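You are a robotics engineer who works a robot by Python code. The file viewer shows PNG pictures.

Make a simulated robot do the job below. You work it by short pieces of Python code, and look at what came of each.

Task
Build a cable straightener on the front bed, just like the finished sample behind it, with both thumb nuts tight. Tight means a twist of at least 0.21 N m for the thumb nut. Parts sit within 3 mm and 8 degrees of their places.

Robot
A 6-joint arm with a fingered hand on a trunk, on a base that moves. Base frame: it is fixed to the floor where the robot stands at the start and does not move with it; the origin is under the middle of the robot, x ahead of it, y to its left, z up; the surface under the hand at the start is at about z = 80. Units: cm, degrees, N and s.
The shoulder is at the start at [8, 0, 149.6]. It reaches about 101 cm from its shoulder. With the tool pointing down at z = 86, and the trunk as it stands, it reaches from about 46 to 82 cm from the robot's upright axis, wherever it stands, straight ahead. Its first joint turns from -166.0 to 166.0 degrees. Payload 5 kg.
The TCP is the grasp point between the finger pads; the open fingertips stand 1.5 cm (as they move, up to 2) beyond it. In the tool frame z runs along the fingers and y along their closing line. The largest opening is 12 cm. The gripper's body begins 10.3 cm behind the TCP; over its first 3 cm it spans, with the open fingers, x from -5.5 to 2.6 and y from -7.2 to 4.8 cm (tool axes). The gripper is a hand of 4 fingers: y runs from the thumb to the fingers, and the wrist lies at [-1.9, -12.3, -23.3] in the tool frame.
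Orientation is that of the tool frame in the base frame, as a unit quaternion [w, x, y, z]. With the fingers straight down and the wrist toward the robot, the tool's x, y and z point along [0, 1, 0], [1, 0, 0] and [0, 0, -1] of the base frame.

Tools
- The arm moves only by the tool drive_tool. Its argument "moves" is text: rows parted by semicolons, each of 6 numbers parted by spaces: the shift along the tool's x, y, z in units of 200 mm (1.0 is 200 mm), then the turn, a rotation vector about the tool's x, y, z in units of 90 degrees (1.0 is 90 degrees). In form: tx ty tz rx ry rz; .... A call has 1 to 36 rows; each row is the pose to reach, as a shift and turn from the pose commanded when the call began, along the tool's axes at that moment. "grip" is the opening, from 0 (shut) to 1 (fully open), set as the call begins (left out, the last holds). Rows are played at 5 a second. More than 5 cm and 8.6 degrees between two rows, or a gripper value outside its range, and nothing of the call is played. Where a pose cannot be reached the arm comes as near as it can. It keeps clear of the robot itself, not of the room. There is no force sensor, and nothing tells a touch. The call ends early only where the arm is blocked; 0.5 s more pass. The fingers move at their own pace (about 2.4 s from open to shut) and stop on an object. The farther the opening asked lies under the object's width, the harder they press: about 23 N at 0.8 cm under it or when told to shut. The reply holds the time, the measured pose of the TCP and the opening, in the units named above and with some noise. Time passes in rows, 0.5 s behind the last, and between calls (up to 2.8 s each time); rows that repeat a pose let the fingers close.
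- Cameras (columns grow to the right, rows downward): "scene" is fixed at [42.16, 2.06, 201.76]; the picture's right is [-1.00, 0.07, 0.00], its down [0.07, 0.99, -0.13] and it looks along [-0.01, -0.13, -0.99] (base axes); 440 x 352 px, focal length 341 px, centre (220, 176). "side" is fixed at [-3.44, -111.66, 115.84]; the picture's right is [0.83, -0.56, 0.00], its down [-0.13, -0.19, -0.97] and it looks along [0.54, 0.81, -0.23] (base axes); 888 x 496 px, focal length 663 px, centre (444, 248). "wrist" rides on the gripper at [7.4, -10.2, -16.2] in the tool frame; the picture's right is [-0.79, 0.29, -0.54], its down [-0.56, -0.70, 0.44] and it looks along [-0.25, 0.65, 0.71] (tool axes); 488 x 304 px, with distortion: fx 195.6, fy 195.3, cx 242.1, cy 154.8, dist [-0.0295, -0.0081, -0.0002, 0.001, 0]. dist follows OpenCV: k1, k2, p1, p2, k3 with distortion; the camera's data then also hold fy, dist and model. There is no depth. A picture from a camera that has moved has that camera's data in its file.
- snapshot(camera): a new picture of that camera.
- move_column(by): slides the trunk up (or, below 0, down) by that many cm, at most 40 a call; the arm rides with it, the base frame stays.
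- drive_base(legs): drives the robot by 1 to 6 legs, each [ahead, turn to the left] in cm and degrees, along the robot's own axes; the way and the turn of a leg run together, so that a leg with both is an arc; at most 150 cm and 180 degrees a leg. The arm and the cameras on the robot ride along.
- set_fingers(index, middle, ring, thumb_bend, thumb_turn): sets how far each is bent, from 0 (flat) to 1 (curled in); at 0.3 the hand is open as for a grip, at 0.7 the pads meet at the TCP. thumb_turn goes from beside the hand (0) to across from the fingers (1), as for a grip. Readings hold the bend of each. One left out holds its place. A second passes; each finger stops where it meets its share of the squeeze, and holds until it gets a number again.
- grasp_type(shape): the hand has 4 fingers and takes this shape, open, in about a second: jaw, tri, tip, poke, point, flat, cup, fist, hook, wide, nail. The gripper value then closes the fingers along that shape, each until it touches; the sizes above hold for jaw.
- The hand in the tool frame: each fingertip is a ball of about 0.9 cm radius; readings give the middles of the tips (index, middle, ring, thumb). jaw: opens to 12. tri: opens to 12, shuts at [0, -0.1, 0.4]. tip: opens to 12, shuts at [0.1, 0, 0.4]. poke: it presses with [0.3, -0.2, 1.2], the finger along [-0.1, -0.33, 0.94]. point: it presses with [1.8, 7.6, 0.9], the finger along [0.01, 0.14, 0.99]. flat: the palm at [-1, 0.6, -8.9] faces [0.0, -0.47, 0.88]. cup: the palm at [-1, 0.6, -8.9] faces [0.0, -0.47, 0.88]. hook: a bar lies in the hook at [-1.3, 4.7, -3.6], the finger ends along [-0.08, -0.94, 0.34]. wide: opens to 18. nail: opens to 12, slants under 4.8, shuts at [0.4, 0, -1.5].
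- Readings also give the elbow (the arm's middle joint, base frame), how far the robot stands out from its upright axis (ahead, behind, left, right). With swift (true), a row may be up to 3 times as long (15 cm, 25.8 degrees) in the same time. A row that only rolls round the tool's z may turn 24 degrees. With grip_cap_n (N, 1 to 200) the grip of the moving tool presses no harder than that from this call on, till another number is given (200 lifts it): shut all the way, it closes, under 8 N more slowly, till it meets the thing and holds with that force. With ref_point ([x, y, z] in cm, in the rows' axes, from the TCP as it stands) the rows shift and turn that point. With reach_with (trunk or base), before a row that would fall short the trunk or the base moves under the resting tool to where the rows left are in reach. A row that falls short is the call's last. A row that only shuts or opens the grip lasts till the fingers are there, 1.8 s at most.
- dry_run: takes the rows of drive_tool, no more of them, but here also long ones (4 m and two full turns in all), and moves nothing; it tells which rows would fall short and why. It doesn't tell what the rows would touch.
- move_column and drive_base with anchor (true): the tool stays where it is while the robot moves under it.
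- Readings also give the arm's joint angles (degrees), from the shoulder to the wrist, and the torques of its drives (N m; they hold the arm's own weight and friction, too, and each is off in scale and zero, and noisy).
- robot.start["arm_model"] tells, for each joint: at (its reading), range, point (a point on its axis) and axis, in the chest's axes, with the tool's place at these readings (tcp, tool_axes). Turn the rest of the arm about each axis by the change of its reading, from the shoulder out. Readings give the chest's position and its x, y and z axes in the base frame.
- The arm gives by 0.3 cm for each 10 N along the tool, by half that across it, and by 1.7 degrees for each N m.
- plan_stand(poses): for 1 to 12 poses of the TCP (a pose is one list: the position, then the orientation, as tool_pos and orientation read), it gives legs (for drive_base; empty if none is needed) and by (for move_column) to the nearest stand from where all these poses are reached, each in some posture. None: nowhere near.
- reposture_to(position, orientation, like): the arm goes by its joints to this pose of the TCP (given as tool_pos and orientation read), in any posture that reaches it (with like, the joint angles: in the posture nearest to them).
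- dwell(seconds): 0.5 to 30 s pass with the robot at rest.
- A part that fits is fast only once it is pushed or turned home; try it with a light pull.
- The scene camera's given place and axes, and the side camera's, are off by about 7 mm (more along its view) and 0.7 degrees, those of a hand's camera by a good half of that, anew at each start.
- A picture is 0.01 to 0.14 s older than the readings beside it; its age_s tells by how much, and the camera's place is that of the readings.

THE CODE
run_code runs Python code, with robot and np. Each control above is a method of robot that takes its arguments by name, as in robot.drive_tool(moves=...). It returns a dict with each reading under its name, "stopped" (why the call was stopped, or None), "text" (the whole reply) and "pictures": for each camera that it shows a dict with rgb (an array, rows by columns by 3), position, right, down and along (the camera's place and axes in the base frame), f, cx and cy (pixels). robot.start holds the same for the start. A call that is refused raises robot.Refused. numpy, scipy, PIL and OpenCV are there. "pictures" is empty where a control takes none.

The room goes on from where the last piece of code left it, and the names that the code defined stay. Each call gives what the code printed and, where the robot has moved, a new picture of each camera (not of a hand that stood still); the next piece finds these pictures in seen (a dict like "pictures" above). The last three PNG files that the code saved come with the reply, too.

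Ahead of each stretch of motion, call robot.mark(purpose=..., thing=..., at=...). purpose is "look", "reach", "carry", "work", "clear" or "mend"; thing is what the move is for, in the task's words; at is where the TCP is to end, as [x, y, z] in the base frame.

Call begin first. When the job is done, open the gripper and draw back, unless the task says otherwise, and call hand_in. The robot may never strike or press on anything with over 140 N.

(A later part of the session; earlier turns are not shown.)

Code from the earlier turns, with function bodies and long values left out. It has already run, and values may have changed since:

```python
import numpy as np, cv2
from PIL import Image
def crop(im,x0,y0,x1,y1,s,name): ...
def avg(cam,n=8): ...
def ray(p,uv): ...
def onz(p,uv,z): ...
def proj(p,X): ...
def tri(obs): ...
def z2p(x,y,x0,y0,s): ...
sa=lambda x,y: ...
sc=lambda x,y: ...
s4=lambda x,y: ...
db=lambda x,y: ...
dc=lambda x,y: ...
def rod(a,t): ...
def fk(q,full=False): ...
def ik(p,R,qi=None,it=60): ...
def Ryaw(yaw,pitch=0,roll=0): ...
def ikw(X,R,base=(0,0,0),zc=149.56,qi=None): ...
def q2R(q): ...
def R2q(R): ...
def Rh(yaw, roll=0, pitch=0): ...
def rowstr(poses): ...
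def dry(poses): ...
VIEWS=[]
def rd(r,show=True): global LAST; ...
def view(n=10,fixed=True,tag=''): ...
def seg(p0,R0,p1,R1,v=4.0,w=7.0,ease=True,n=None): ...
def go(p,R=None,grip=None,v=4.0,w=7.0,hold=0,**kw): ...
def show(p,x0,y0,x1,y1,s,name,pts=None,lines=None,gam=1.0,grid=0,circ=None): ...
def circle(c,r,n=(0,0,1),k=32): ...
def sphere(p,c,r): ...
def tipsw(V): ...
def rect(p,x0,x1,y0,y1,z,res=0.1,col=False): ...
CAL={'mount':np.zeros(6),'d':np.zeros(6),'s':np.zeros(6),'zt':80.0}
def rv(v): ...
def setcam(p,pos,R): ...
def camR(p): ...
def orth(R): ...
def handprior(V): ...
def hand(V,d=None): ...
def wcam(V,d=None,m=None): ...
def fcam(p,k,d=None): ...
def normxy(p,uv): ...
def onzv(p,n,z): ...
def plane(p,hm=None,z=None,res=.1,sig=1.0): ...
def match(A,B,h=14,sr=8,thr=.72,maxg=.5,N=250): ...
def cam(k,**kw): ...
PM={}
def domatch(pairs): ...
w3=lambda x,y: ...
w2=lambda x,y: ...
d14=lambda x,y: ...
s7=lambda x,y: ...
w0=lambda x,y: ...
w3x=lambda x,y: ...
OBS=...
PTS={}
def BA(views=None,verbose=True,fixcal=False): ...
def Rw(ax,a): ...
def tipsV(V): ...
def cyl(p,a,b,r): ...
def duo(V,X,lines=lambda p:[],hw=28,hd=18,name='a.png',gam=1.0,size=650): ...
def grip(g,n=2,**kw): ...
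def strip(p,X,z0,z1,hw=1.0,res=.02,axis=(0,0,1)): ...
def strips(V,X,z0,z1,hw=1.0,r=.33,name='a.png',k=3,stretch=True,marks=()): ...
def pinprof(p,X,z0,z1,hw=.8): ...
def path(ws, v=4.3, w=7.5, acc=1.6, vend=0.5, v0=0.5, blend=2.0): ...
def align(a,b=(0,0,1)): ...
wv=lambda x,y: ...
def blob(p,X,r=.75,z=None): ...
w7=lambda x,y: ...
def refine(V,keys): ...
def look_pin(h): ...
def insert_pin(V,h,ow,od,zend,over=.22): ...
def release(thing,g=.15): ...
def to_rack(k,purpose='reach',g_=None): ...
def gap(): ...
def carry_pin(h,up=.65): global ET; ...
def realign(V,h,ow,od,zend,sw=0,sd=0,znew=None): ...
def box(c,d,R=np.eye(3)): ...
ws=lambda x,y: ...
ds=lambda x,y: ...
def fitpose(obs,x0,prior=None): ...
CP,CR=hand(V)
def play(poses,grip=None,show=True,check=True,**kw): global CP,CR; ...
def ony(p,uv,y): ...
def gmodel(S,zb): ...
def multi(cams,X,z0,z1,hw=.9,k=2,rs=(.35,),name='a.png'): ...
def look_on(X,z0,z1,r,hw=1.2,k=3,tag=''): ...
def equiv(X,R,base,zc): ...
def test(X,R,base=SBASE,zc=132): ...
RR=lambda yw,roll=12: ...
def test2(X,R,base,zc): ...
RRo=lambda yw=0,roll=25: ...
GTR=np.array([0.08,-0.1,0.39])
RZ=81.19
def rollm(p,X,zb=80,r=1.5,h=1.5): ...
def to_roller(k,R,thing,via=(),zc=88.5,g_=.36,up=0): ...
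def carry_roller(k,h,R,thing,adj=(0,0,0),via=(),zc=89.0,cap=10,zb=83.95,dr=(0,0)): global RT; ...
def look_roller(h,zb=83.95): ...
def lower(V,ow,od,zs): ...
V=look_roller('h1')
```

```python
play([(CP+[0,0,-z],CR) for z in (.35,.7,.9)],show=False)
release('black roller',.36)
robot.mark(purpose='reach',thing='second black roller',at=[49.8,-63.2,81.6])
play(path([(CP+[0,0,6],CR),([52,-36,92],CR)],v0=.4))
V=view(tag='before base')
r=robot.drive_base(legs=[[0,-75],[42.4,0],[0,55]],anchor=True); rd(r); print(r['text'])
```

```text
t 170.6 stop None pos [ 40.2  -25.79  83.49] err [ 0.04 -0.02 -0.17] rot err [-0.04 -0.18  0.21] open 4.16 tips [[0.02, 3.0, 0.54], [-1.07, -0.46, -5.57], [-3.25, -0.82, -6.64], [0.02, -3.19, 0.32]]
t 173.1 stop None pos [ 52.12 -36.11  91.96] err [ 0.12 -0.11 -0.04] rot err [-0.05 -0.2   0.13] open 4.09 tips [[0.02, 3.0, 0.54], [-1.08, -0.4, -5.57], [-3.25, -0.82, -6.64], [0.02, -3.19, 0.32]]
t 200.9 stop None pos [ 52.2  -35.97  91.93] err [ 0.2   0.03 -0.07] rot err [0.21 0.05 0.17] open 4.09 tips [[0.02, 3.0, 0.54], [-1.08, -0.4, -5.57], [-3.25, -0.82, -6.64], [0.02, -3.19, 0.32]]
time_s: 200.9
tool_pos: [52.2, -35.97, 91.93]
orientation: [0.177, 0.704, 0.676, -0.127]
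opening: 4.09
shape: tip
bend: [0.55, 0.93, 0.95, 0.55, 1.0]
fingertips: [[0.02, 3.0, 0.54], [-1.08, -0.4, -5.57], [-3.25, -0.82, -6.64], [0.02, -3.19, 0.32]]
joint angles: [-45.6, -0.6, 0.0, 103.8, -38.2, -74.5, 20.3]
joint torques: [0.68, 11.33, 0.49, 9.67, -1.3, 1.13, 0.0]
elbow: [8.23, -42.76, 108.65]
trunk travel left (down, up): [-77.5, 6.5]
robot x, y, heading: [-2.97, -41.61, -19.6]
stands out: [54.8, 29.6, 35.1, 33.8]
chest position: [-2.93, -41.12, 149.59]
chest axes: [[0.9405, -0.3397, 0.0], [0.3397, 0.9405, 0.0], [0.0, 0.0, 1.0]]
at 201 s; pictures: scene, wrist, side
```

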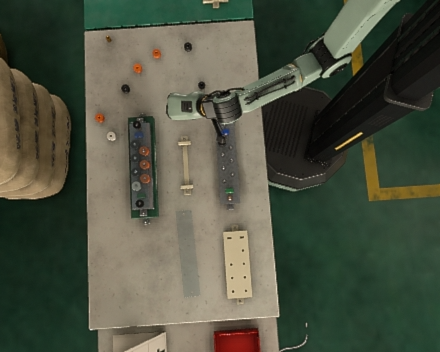

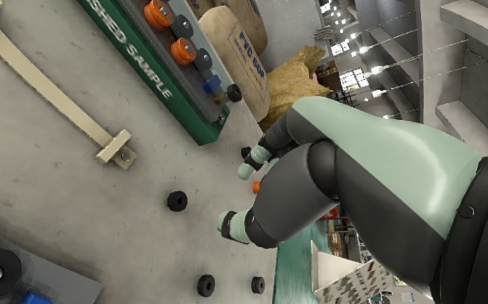

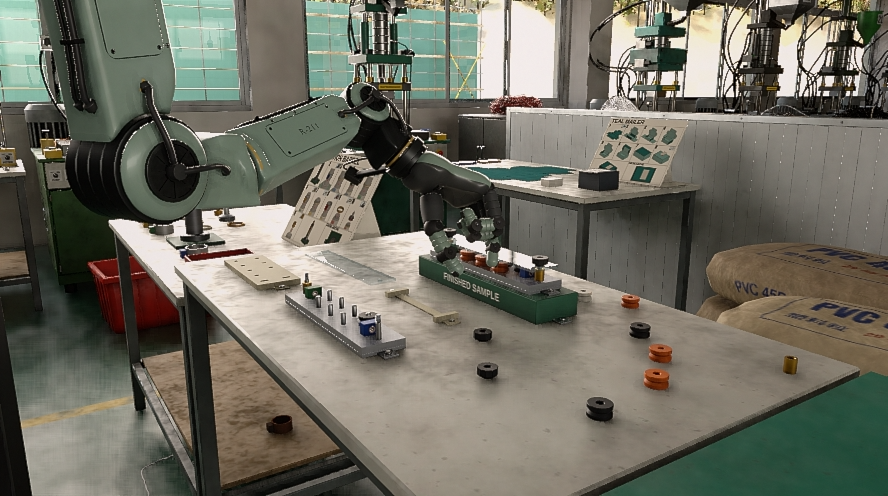

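```python
i0=len(VIEWS)-1
r=robot.move_column(by=-18,anchor=True); rd(r); print(r['elbow'],r['chest position'])
V=view(tag='after base'); i1=len(VIEWS)-1
domatch([(i0,i1),(i1,'s'),(i0,'s')])
for ab in [(i0,i1),(i1,'s'),(i0,'s')]:
    if ab in PM:
        m=PM[ab]; d=onzv(cam(ab[0]),m[0],80)-onzv(cam(ab[1]),m[1],80); print(ab,np.median(d,0),d.std(0))
pw=wcam(V); pd=fcam(V['d'],'d')
out=[]
for k in ['nut1','nut2','bk2']:
    u=np.round(proj(pw,PTS[k])); out.append(show(pw,u[0]-17,u[1]-17,u[0]+17,u[1]+17,10,None,gam=.6,lines=[circle(np.r_[PTS[k][:2],81.5],1.5 if k[0]=='b' else 1.3),circle(np.r_[PTS[k][:2],81.5],.42)]))
u=np.round(proj(pd,PTS['h1']+[0,0,1])); out.append(show(pd,u[0]-17,u[1]-17,u[0]+17,u[1]+17,10,None,gam=.7,lines=rollm(pd,PTS['h1'],81.63)))
Image.fromarray(np.hstack(out)).save('a.png')
print('hand-cmd',hand(V)[0]-CP)
```

```text
t 204.1 stop None pos [ 52.08 -35.98  91.99] err [ 0.08  0.02 -0.01] rot err [0.21 0.05 0.17] open 4.09 tips [[0.02, 3.0, 0.54], [-1.08, -0.4, -5.57], [-3.25, -0.82, -6.64], [0.02, -3.19, 0.32]]
[14.02, -39.73, 91.93] [-2.97, -41.11, 131.56]
(56, 57) 82; (57, 's') 0; (56, 's') 0; (56, 57) [0.06 0.   0.  ] [0.04 0.04 0.  ]
hand-cmd [ 0.04  0.02 -0.01]
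at 204 s; pictures: scene, wrist, side, a.png
```

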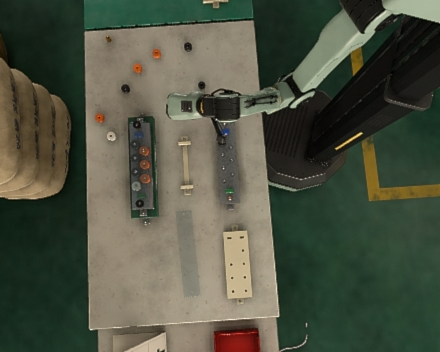

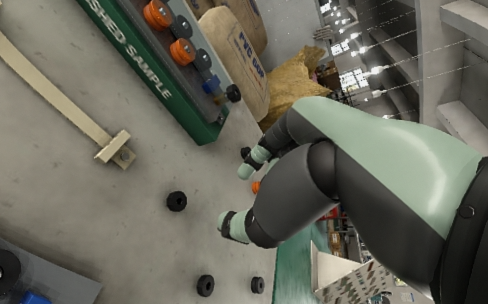

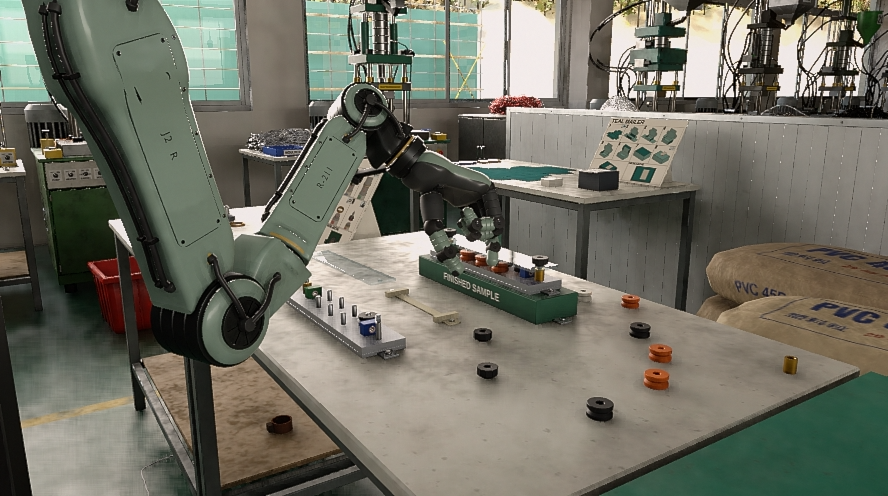

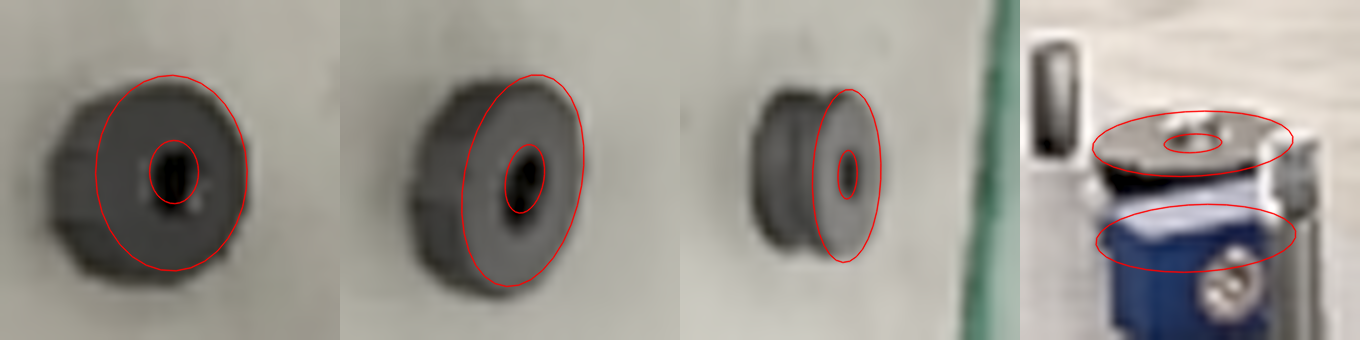

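```python
GTR=np.array([-0.08,-0.15,0.39]); RZ=81.22
V=to_roller('bk2',RRo(0),'black roller',g_=None)
```

```text
t 206.9 stop None pos [ 50.19 -63.03  81.72] err [0.27 0.07 0.17] rot err [0.13 0.13 0.15] open 4.09 tips [[0.02, 3.0, 0.54], [-1.08, -0.4, -5.57], [-3.25, -0.82, -6.64], [-0.22, -3.11, 0.3]]
12 [[ 53.06 -63.34  81.35]
 [ 46.94 -63.3   81.19]] [0.12 0.05 0.06]
at 207 s; pictures: scene, wrist, side, a.png
```

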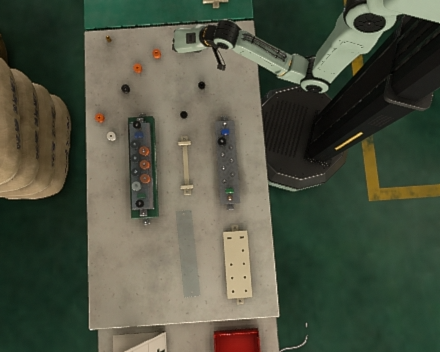

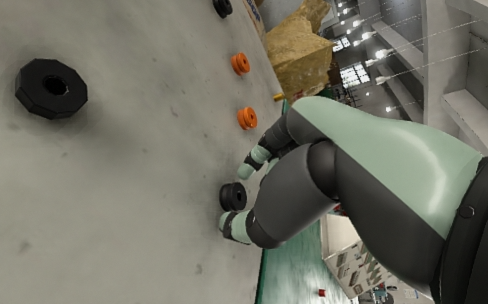

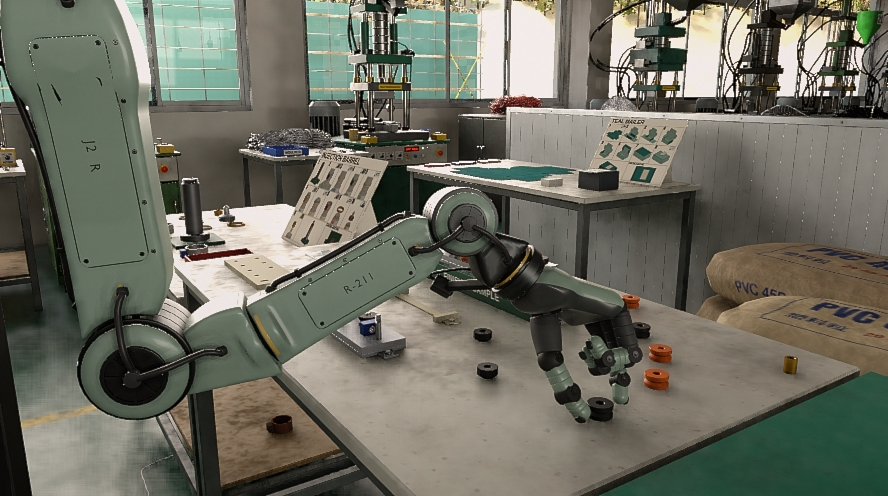

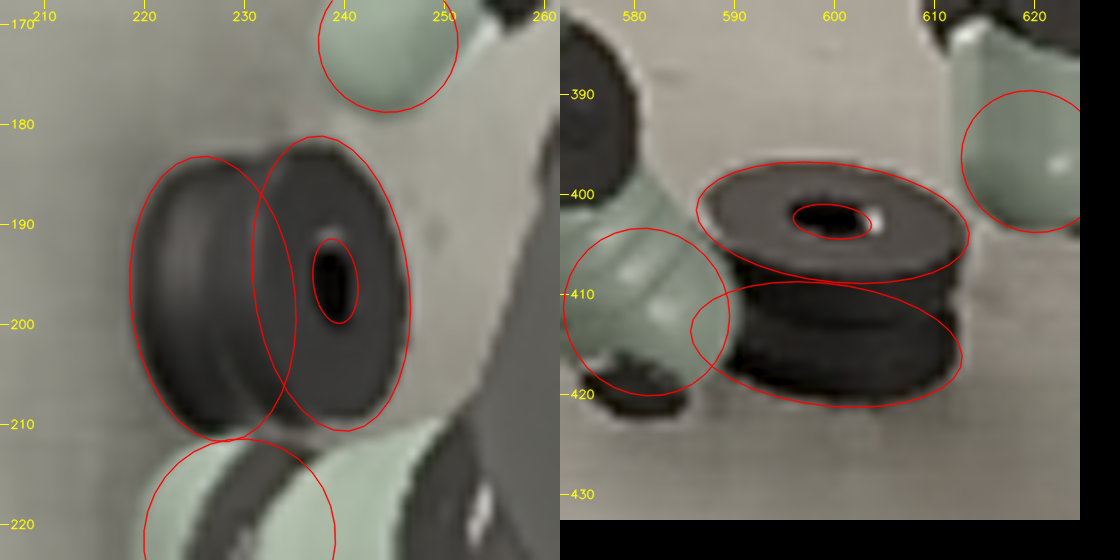

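```python
V=carry_roller('bk2','h3',RRo(0),'black roller onto its pin',via=[([48,-36,89],RRo(0))],zb=84.05)
```

```text
t 208.6 stop None pos [ 50.03 -63.03  81.56] err [0.11 0.07 0.01] rot err [-0.05  0.15  0.22] open 2.27 tips [[0.22, 1.61, 0.55], [-1.08, -0.41, -6.43], [-3.32, -0.87, -7.19], [-0.31, -2.64, 0.25]]
t 212.5 stop None pos [ 40.03 -20.54  85.6 ] err [ 0.05  0.1  -0.  ] rot err [0.03 0.07 0.24] open 1.97 tips [[0.13, 1.79, 0.52], [-1.16, -0.24, -6.89], [-3.27, -0.58, -7.77], [-0.3, -2.62, 0.45]]
[array([-0.79, -0.61,  0.  ]), array([ 0.9 , -0.43,  0.  ])]
at 212 s; pictures: scene, wrist, side, a.png
```

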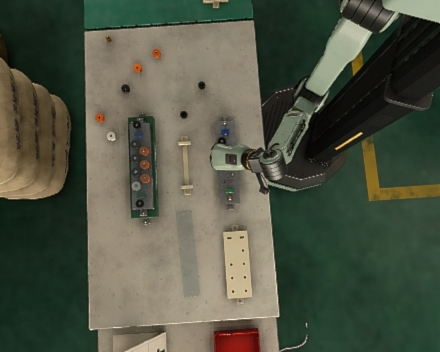

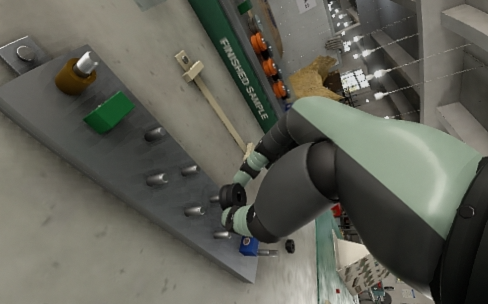

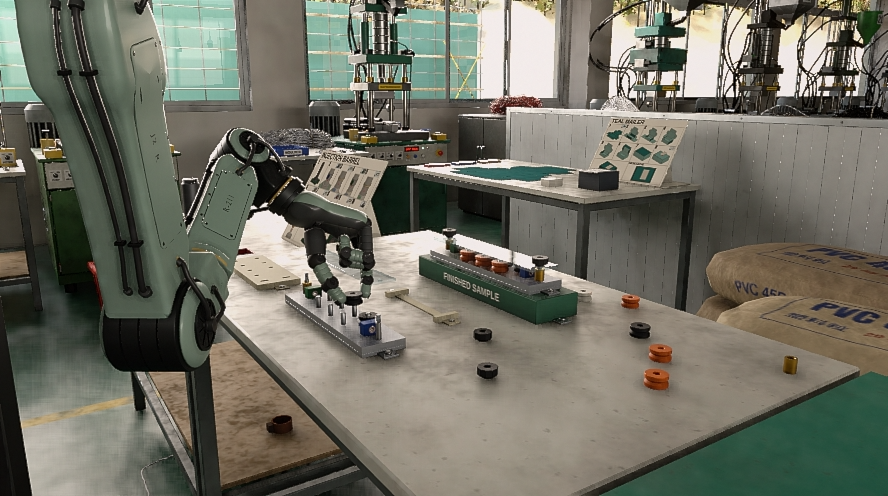

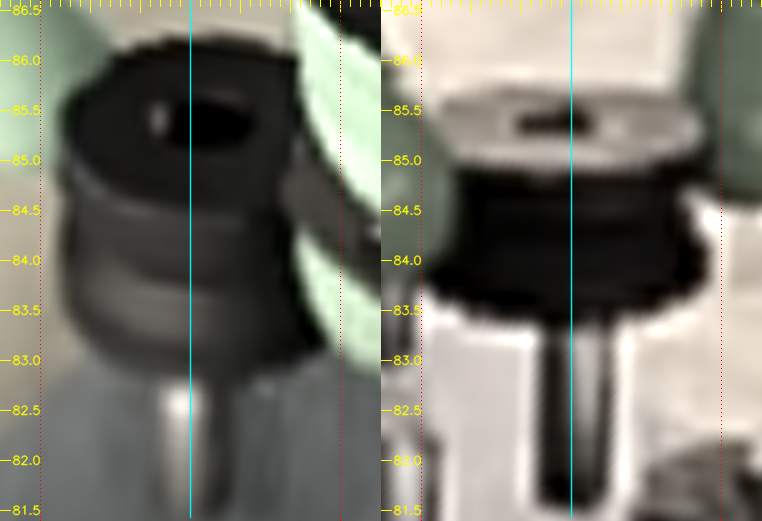

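```python
lower(V,.13,-.17,(.12,.35,.65,1.0,1.4,1.75))
V=look_roller('h3')
```

```text
t 214.3 stop None pos [ 40.12 -20.61  83.8 ] err [-0.03  0.05 -0.05] rot err [0.21 0.05 0.17] open 2.0 tips [[0.13, 1.79, 0.52], [-1.15, -0.31, -6.64], [-3.28, -0.57, -7.53], [-0.3, -2.62, 0.45]]
corr [ 0.18 -0.02] force ~ 0.7
[array([-0.79, -0.61,  0.  ]), array([ 0.9 , -0.43,  0.  ])]
at 214 s; pictures: scene, wrist, side, a.png
```

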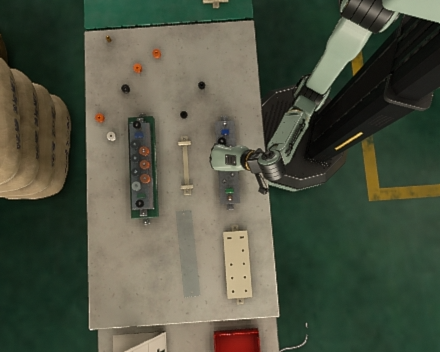

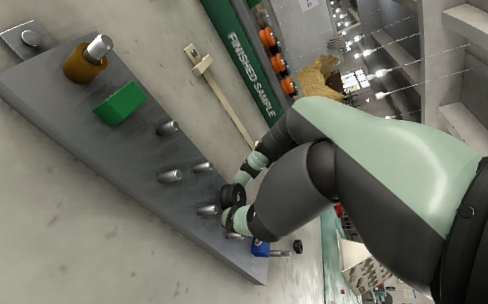

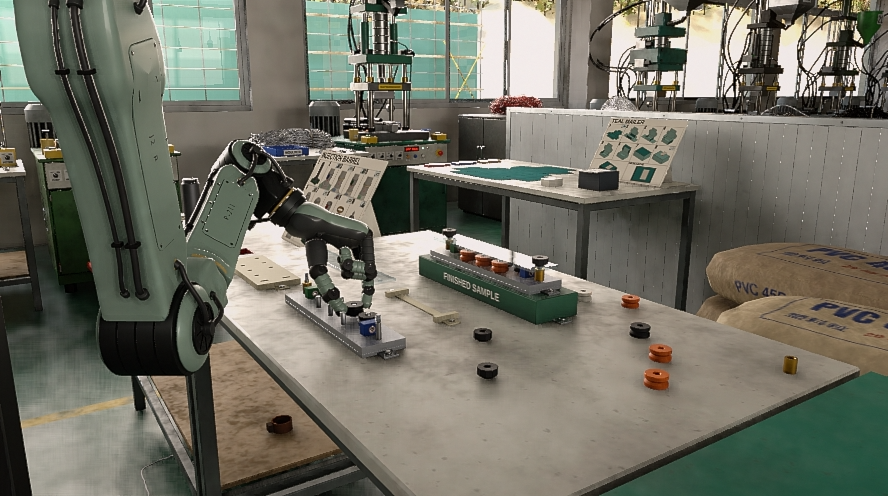

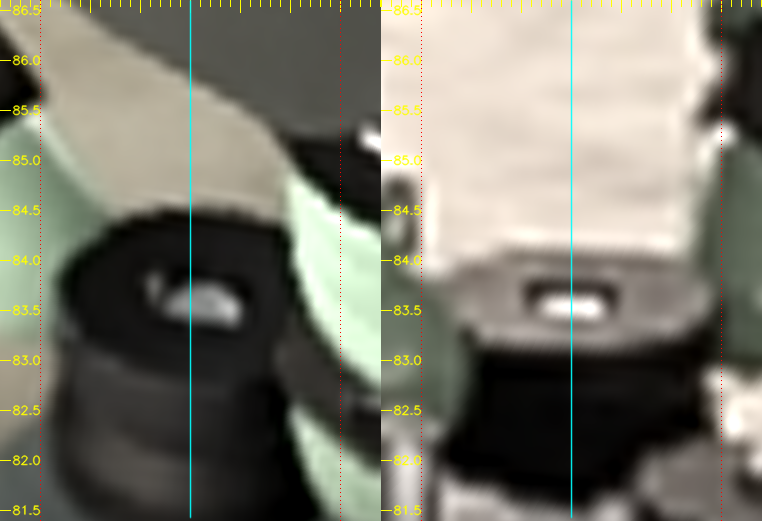

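```python
release('black roller',.36)
V=to_roller('bk1',RRo(0,20),'black roller',via=[(CP+[0,0,5],CR),([58,-44,89],RRo(0,20))],g_=None)
```

```text
t 215.9 stop None pos [ 40.13 -20.61  83.82] err [-0.02  0.05 -0.03] rot err [0.21 0.05 0.17] open 4.53 tips [[0.1, 3.12, 0.34], [-1.24, -0.41, -5.73], [-3.25, -0.92, -6.62], [0.06, -3.19, 0.37]]
t 220.0 stop None pos [ 74.08 -48.2   81.79] err [0.17 0.08 0.22] rot err [ 0.08 -0.07  0.33] open 4.53 tips [[0.1, 3.12, 0.34], [-1.19, -0.41, -5.68], [-3.25, -0.92, -6.62], [-0.19, -3.11, 0.28]]
18 [[ 77.13 -48.29  81.54]
 [ 70.9  -48.4   81.2 ]] [0.08 0.08 0.08]
at 220 s; pictures: scene, wrist, side, a.png
```

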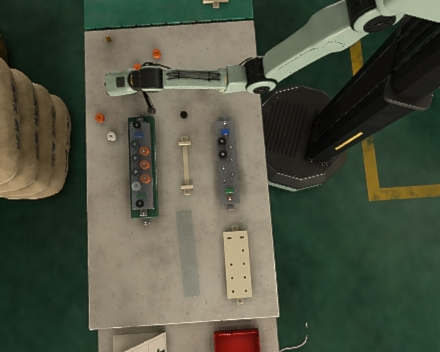

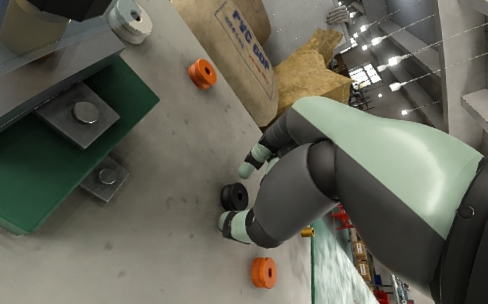

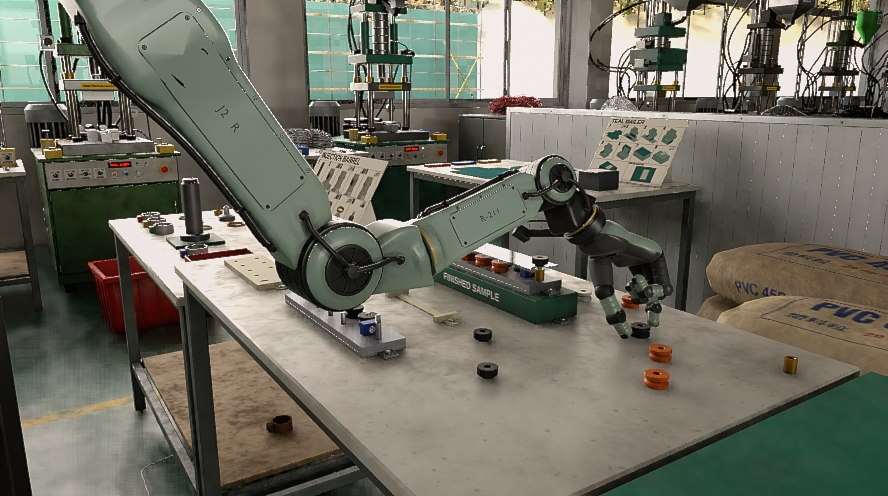

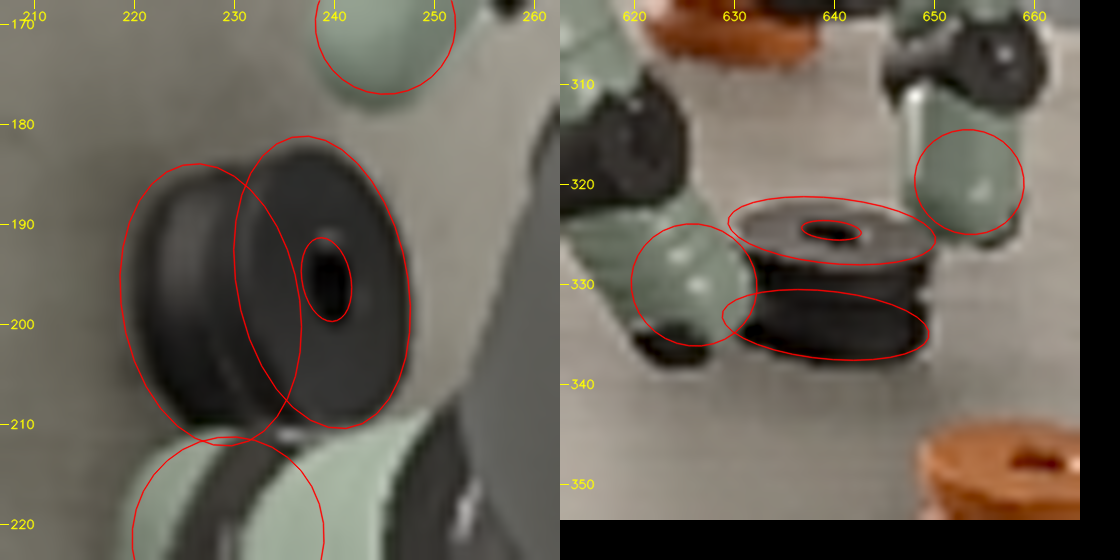

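```python
V=carry_roller('bk1','h5',RRo(0,20),'black roller onto its pin',adj=(-.15,-.13,-.04),via=[([58,-43,89],RRo(0,20))],zb=84.05,dr=(-.15,-.03))
```

```text
t 220.9 stop None pos [ 73.82 -48.21  81.81] err [0.06 0.2  0.28] rot err [ 0.07 -0.09  0.25] open 3.66 tips [[0.09, 2.57, 0.5], [-1.19, -0.41, -5.68], [-3.25, -0.92, -6.62], [-0.11, -2.75, 0.25]]
t 225.2 stop None pos [ 39.92 -16.    85.57] err [-0.08 -0.03 -0.01] rot err [ 0.24 -0.23  0.37] open 2.43 tips [[0.19, 2.03, 0.49], [-1.13, -0.32, -6.81], [-3.26, -0.58, -7.62], [-0.09, -2.44, 0.41]]
[array([-0.75, -0.66,  0.  ]), array([ 0.91, -0.41,  0.  ])]
at 225 s; pictures: scene, wrist, side, a.png
```

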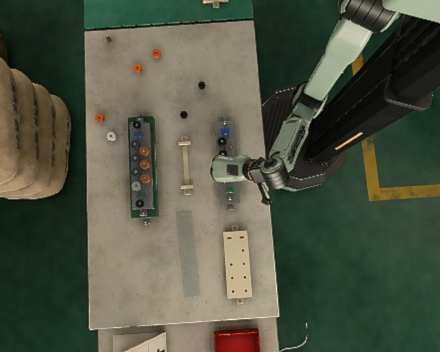

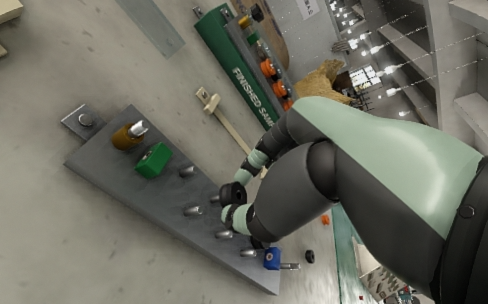

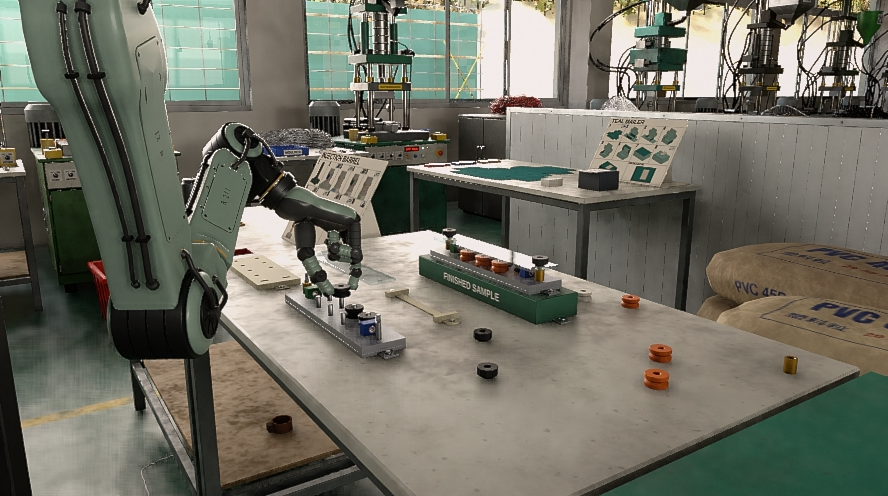

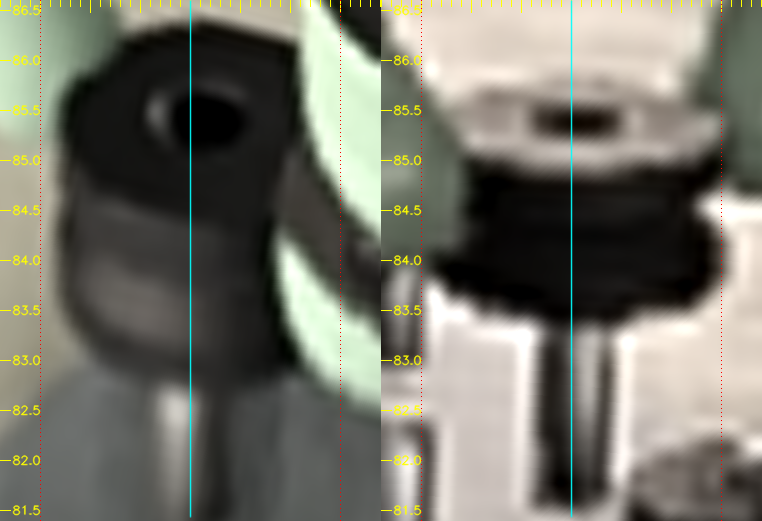

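```python
def carry_roller(k,h,R,thing,adj=(0,0,0),via=(),zc=89.0,cap=10,zb=84.05,dr=(-.1,-.03)):
    global RT
    c=np.r_[PTS[k][:2]+dr,80.0]
    if np.any(adj): play([(CP+adj,CR)],0,grip_cap_n=cap,show=False)
    grip(0,1,grip_cap_n=cap)
    assert 3.6<gap()<4.9,gap()
    RT=CR.T@(c-CP); t=np.r_[PTS[h][:2],zb]-R@RT
    robot.mark(purpose='carry',thing=thing,at=(t-[0,0,zb-81.9]).round(1).tolist())
    ps=path([([CP[0],CP[1],zc],CR)]+list(via)+[([t[0],t[1],max(t[2]+1.5,87.5)],R),(t,R)],blend=2.5,v0=.3,vend=.35)
    play(ps); return look_roller(h)
lower(V,.12,0,(.12,.35,.65,1.0,1.4,1.8))
V=look_roller('h5')
Vk=[v for v in VIEWS if v['tag']=='at bk1'][0]; pw=wcam(Vk); out=[]
for k in ['white','or1','or2']:
    u=np.round(proj(pw,PTS[k])); out.append(show(pw,u[0]-28,u[1]-25,u[0]+22,u[1]+25,7,None,lines=rollm(pw,PTS[k])))
Image.fromarray(np.hstack(out)).save('b.png')
```

```text
t 226.7 stop None pos [ 40.07 -15.8   83.72] err [ 0.02  0.04 -0.06] rot err [ 0.16 -0.15  0.35] open 2.42 tips [[0.19, 2.03, 0.49], [-1.1, -0.42, -6.75], [-3.31, -0.59, -7.52], [-0.09, -2.44, 0.41]]
corr [0.05 0.12] force ~ -0.9
[array([-0.76, -0.65,  0.  ]), array([ 0.91, -0.41,  0.  ])]
at 227 s; pictures: scene, wrist, side, a.png, b.png
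```

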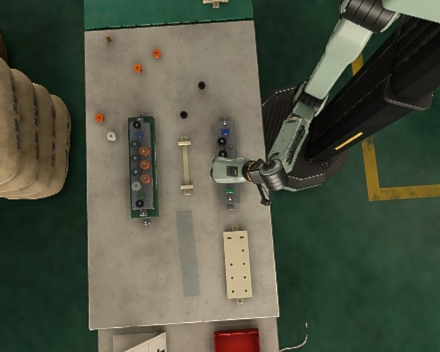

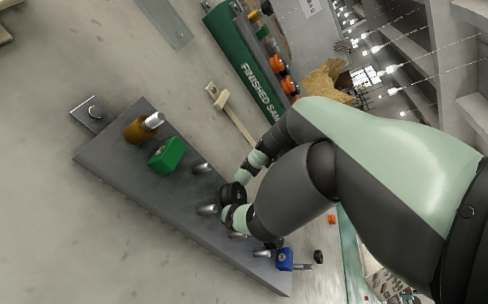

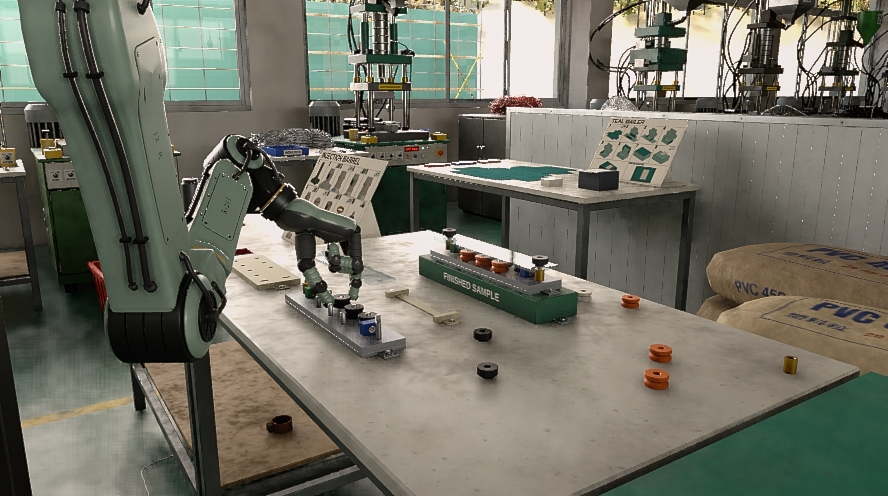

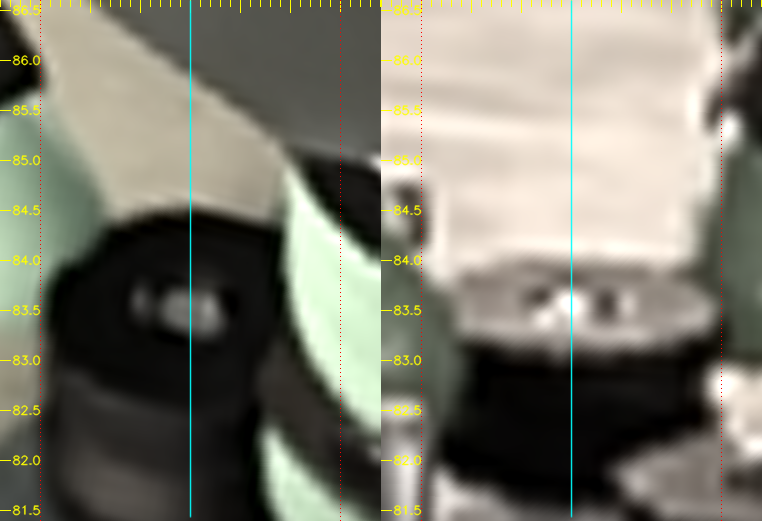

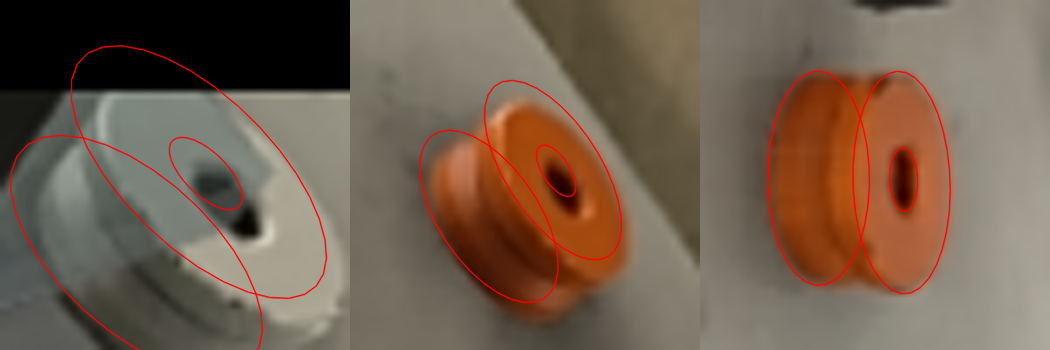

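```python
ik1=VIEWS.index(Vk) if False else [i for i,v in enumerate(VIEWS) if v['tag']=='at bk1'][0]; ik2=[i for i,v in enumerate(VIEWS) if v['tag']=='at bk2'][0]
def cpx(k,x,y,col):
    u=np.round(proj(pw,PTS[k])); return z2p(x-350*col,y,u[0]-28,u[1]-25,7)
OBS['white'][ik1]=cpx('white',230,204,0); OBS['or1'][ik1]=cpx('or1',569,188,1); OBS['or2'][ik1]=cpx('or2',903,182,2)
OBS['bk1'][ik1]=(220+(327-134)/10,180+(281-124)/10); OBS['bk2'][ik2]=(220+(333-144)/10,180+(280-124)/10)
OBS['nut1'][57]=z2p(174,178,*(np.round(proj(wcam(VIEWS[57]),PTS['nut1']))-17),10); OBS['nut2'][57]=z2p(523-340,187,*(np.round(proj(wcam(VIEWS[57]),PTS['nut2']))-17),10); OBS['bk2'][57]=z2p(848-680,173,*(np.round(proj(wcam(VIEWS[57]),PTS['bk2']))-17),10)
OLD={k:v.copy() for k,v in PTS.items()}; OLDCAL={k:np.copy(v) for k,v in CAL.items()}
domatch([(ik1,57),(ik2,57),(ik1,ik2),(ik1,'d'),(ik2,'d')])
BA([0,1,2,3,4,5,6,7,56,57,ik1,ik2],verbose=False); print(CAL)
for k in ['white','or1','or2','or3','bk1','bk2','sp2','nut1','nut2','h1','h7','pA']: print(k,PTS[k],PTS[k]-OLD.get(k,PTS[k]))
cd=cam('d'); p2=wcam(VIEWS[ik2]); pw=wcam(Vk); out=[]
for p,k in [(p2,'or3'),(p2,'or2'),(p2,'nut2'),(pw,'sp2'),(cd,'sp2')]:
    h=14 if k!='nut2' else 42; u=np.round(proj(p,PTS[k]-[0,0,.7])); out.append(show(p,u[0]-h,u[1]-h,u[0]+h,u[1]+h,252//(2*h),None,gam=.7,lines=cyl(p,np.r_[PTS[k][:2],80],np.r_[PTS[k][:2],82],.78) if k=='sp2' else rollm(p,PTS[k],r=1.3 if k[0]=='n' else 1.5)))
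Image.fromarray(np.hstack(out)).save('b.png')
```

```text
(61, 57) 0; (58, 57) 6; (61, 58) 0; (61, 'd') 0; (58, 'd') 13; {'mount': array([-0.15, -0.24, -0.08,  0.02, -0.45,  0.06]), 'd': array([ 0.7 ,  0.36, -0.18, -0.02,  0.18,  0.41]), 's': array([ 0.16, -0.05,  0.25,  0.03,  0.02,  0.02]), 'zt': np.float64(80.01337386136339)}
white [ 79.61 -30.89  81.53] [ 0.   -0.11  0.12]
or1 [ 83.72 -38.05  81.55] [-0.01 -0.09  0.18]
or2 [ 68.98 -56.21  81.51] [-0.03 -0.06  0.08]
or3 [ 61.79 -61.47  81.45] [ 0.01 -0.05  0.08]
bk1 [ 73.81 -48.47  81.52] [0.03 0.02 0.06]
bk2 [ 49.78 -63.35  81.53] [-0.01 -0.02 -0.05]
sp2 [ 79.33 -68.7   82.02] [0. 0. 0.]
nut1 [ 52.9  -36.95  81.47] [-0.05 -0.01  0.01]
nut2 [ 45.62 -47.77  81.39] [-0.11 -0.13  0.05]
h1 [ 39.83 -25.71  81.62] [-0.03 -0.02 -0.01]
h7 [ 39.88 -11.2   81.6 ] [-0.02  0.08 -0.03]
pA [35.26 13.05 83.  ] [-0.05  0.03 -0.02]
at 227 s; pictures: b.png
```

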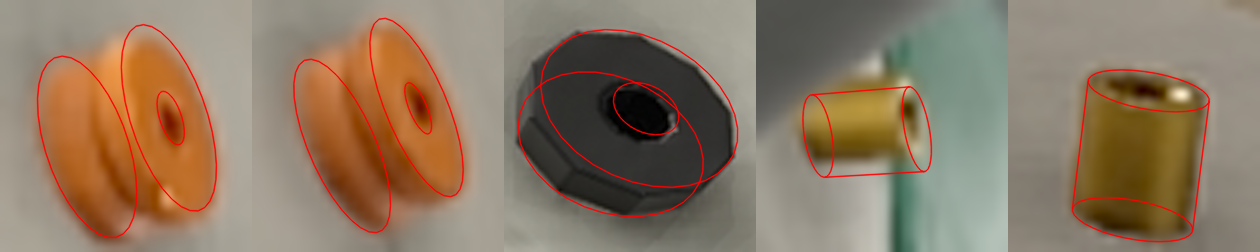

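```python
release('black roller',.36)
RW_=RRo(45,14)
V=to_roller('white',RW_,'white roller',via=[(CP+[0,0,7],CR),([62,-25,94.5],RRo(25,14)),([76,-30.5,94.5],RW_)],zc=92,g_=None)
```

```text
t 228.3 stop None pos [ 40.07 -15.8   83.74] err [ 0.02  0.04 -0.04] rot err [ 0.41 -0.1   0.19] open 4.23 tips [[-0.01, 3.1, 0.51], [-1.02, -0.45, -5.57], [-3.3, -0.82, -6.56], [-0.06, -3.18, 0.28]]
t 232.5 stop None pos [ 79.62 -30.61  81.77] err [0.04 0.08 0.18] rot err [-0.08 -0.18  0.23] open 4.26 tips [[-0.01, 3.1, 0.51], [-1.02, -0.45, -5.57], [-3.3, -0.82, -6.56], [-0.04, -3.14, 0.24]]
19 [[ 81.95 -28.61  81.45]
 [ 77.41 -32.88  81.23]] [0.02 0.02 0.11]
at 233 s; pictures: scene, wrist, side, a.png
```

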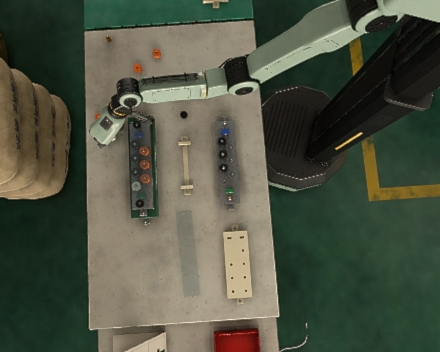

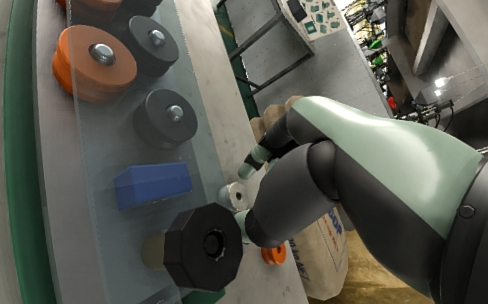

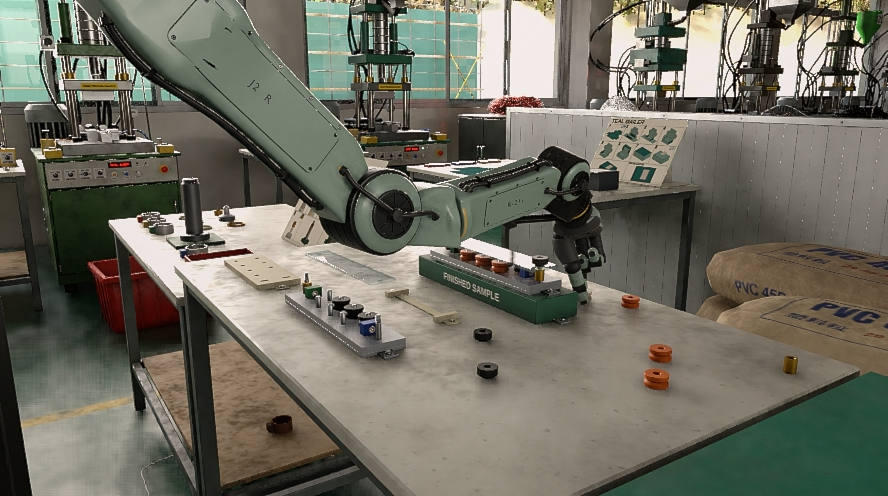

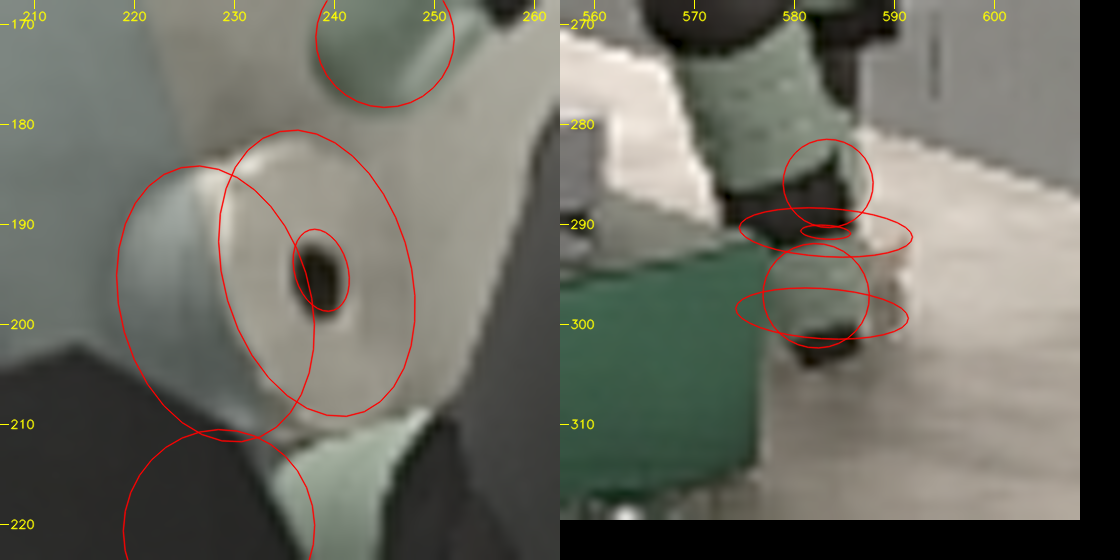

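```python
PTS['white']=PTS['white']+[0,-.1,0]; Vs=V
V=carry_roller('white','h7',RRo(0,14),'white roller onto its pin',adj=(0,-.17,-.07),zc=94,via=[([62,-22,94.5],RRo(25,14)),([44,-13,90],RRo(0,14))],dr=(-.05,-.05))
```

```text
t 234.1 stop None pos [ 79.55 -30.79  81.82] err [-0.03  0.07  0.3 ] rot err [ 0.15 -0.02  0.04] open 2.21 tips [[0.23, 1.51, 0.53], [-1.14, -0.43, -5.89], [-3.35, -0.74, -6.93], [-0.09, -2.67, 0.44]]
t 238.3 stop None pos [ 39.88 -11.26  85.51] err [-0.14 -0.18 -0.06] rot err [0.14 0.18 0.24] open 2.02 tips [[0.19, 1.7, 0.51], [-1.11, -0.32, -6.76], [-3.24, -0.48, -7.69], [-0.09, -2.67, 0.44]]
[array([-0.71, -0.7 ,  0.  ]), array([ 0.92, -0.39,  0.  ])]
at 238 s; pictures: scene, wrist, side, a.png
```

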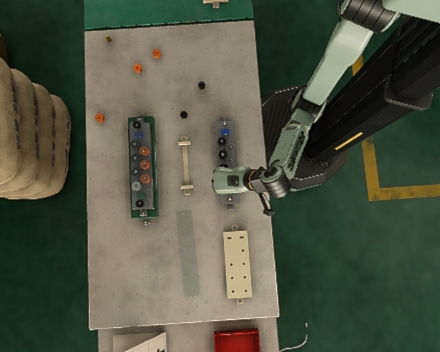

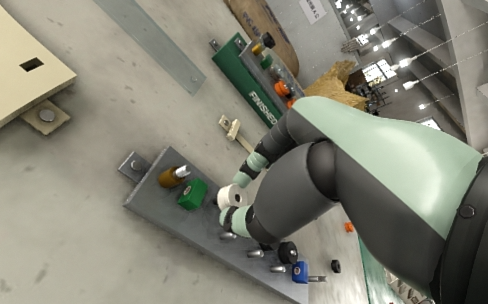

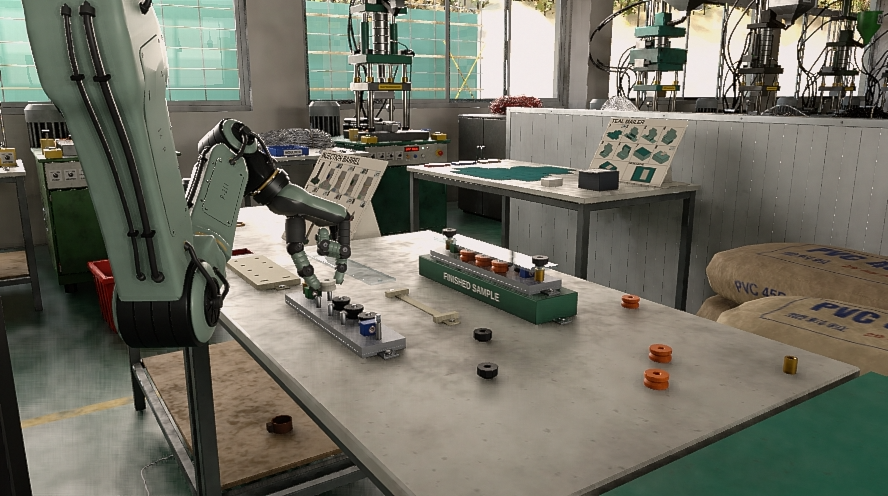

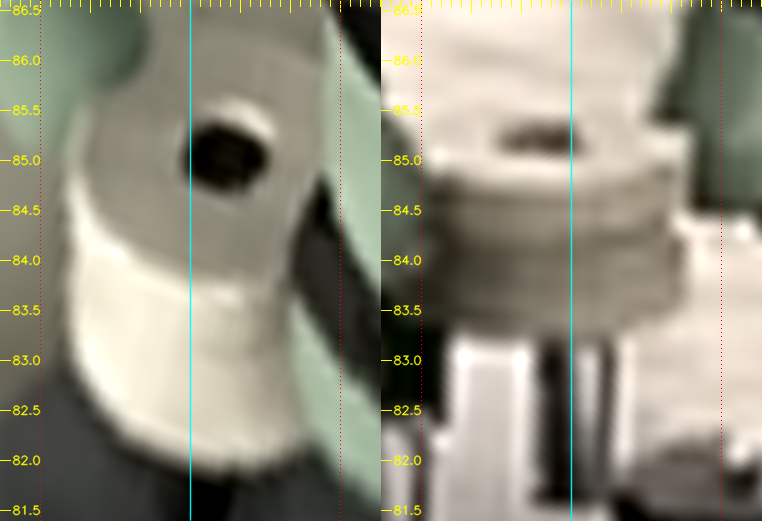

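```python
lower(V,.26,-.39,(0.0,.15,.45,.8,1.2,1.6))
V=look_roller('h7')
```

```text
t 240.0 stop None pos [ 40.42 -11.08  84.05] err [-0.01  0.04  0.08] rot err [0.23 0.27 0.31] open 2.04 tips [[0.08, 1.77, 0.55], [-1.11, -0.5, -6.68], [-3.3, -0.63, -7.57], [-0.09, -2.67, 0.44]]
corr [ 0.41 -0.04] force ~ 0.0
[array([-0.73, -0.69,  0.  ]), array([ 0.92, -0.39,  0.  ])]
at 240 s; pictures: scene, wrist, side, a.png
```

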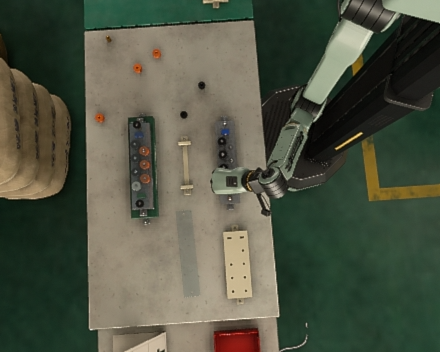

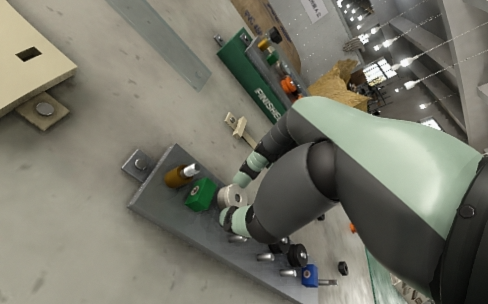

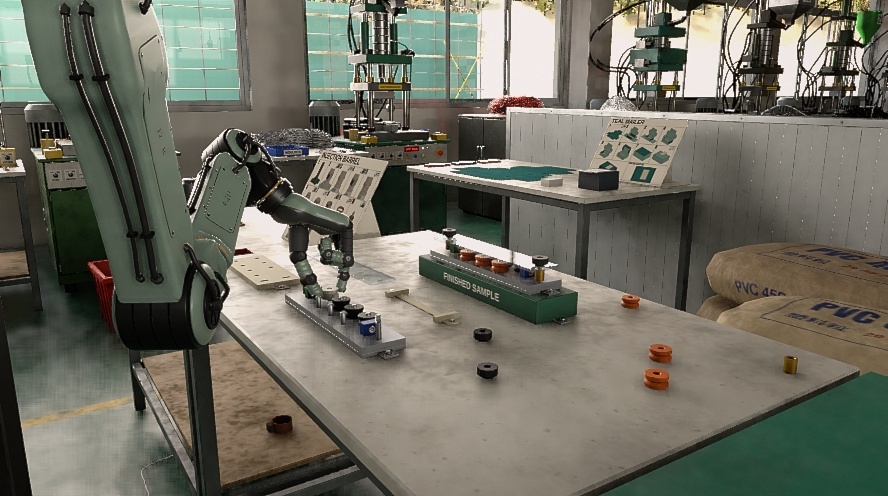

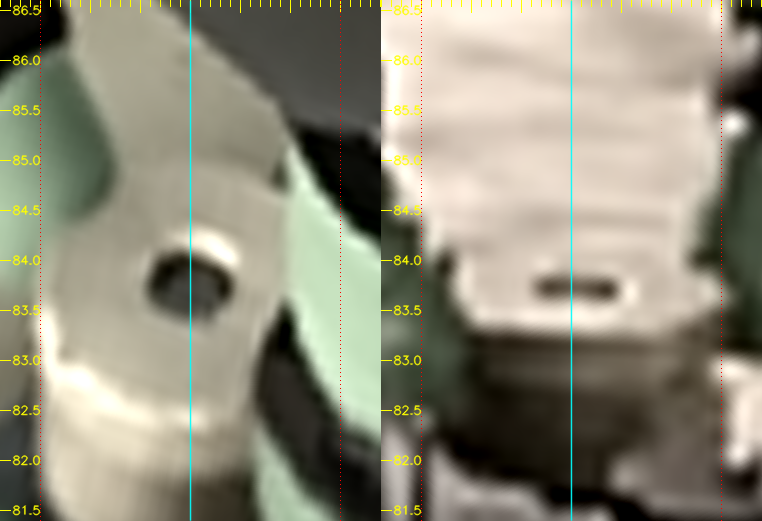

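```python
release('white roller',.36)
PTS['or1']=PTS['or1']+[0,-.08,0]; RZ=81.17; GTR=np.array([-0.02,-0.2,0.39])
RW_=RRo(35,14)
V=to_roller('or1',RW_,'orange roller',via=[(CP+[0,0,7],CR),([62,-26,94.5],RRo(20,14)),([78,-36.5,94.5],RW_)],zc=91,g_=None)
```

```text
t 241.7 stop None pos [ 40.42 -11.09  84.06] err [-0.01  0.03  0.09] rot err [0.23 0.27 0.31] open 4.29 tips [[-0.08, 3.15, 0.57], [-1.1, -0.41, -5.62], [-3.25, -0.87, -6.51], [0.07, -3.22, 0.37]]
t 246.2 stop None pos [ 83.71 -37.84  81.88] err [-0.09  0.11  0.32] rot err [0.14 0.03 0.37] open 4.29 tips [[-0.08, 3.15, 0.57], [-1.22, -0.4, -5.6], [-3.25, -0.87, -6.51], [-0.13, -3.19, 0.41]]
20 [[ 86.54 -36.32  81.42]
 [ 81.27 -39.83  81.09]] [-0.03  0.05  0.14]
at 246 s; pictures: scene, wrist, side, a.png
```

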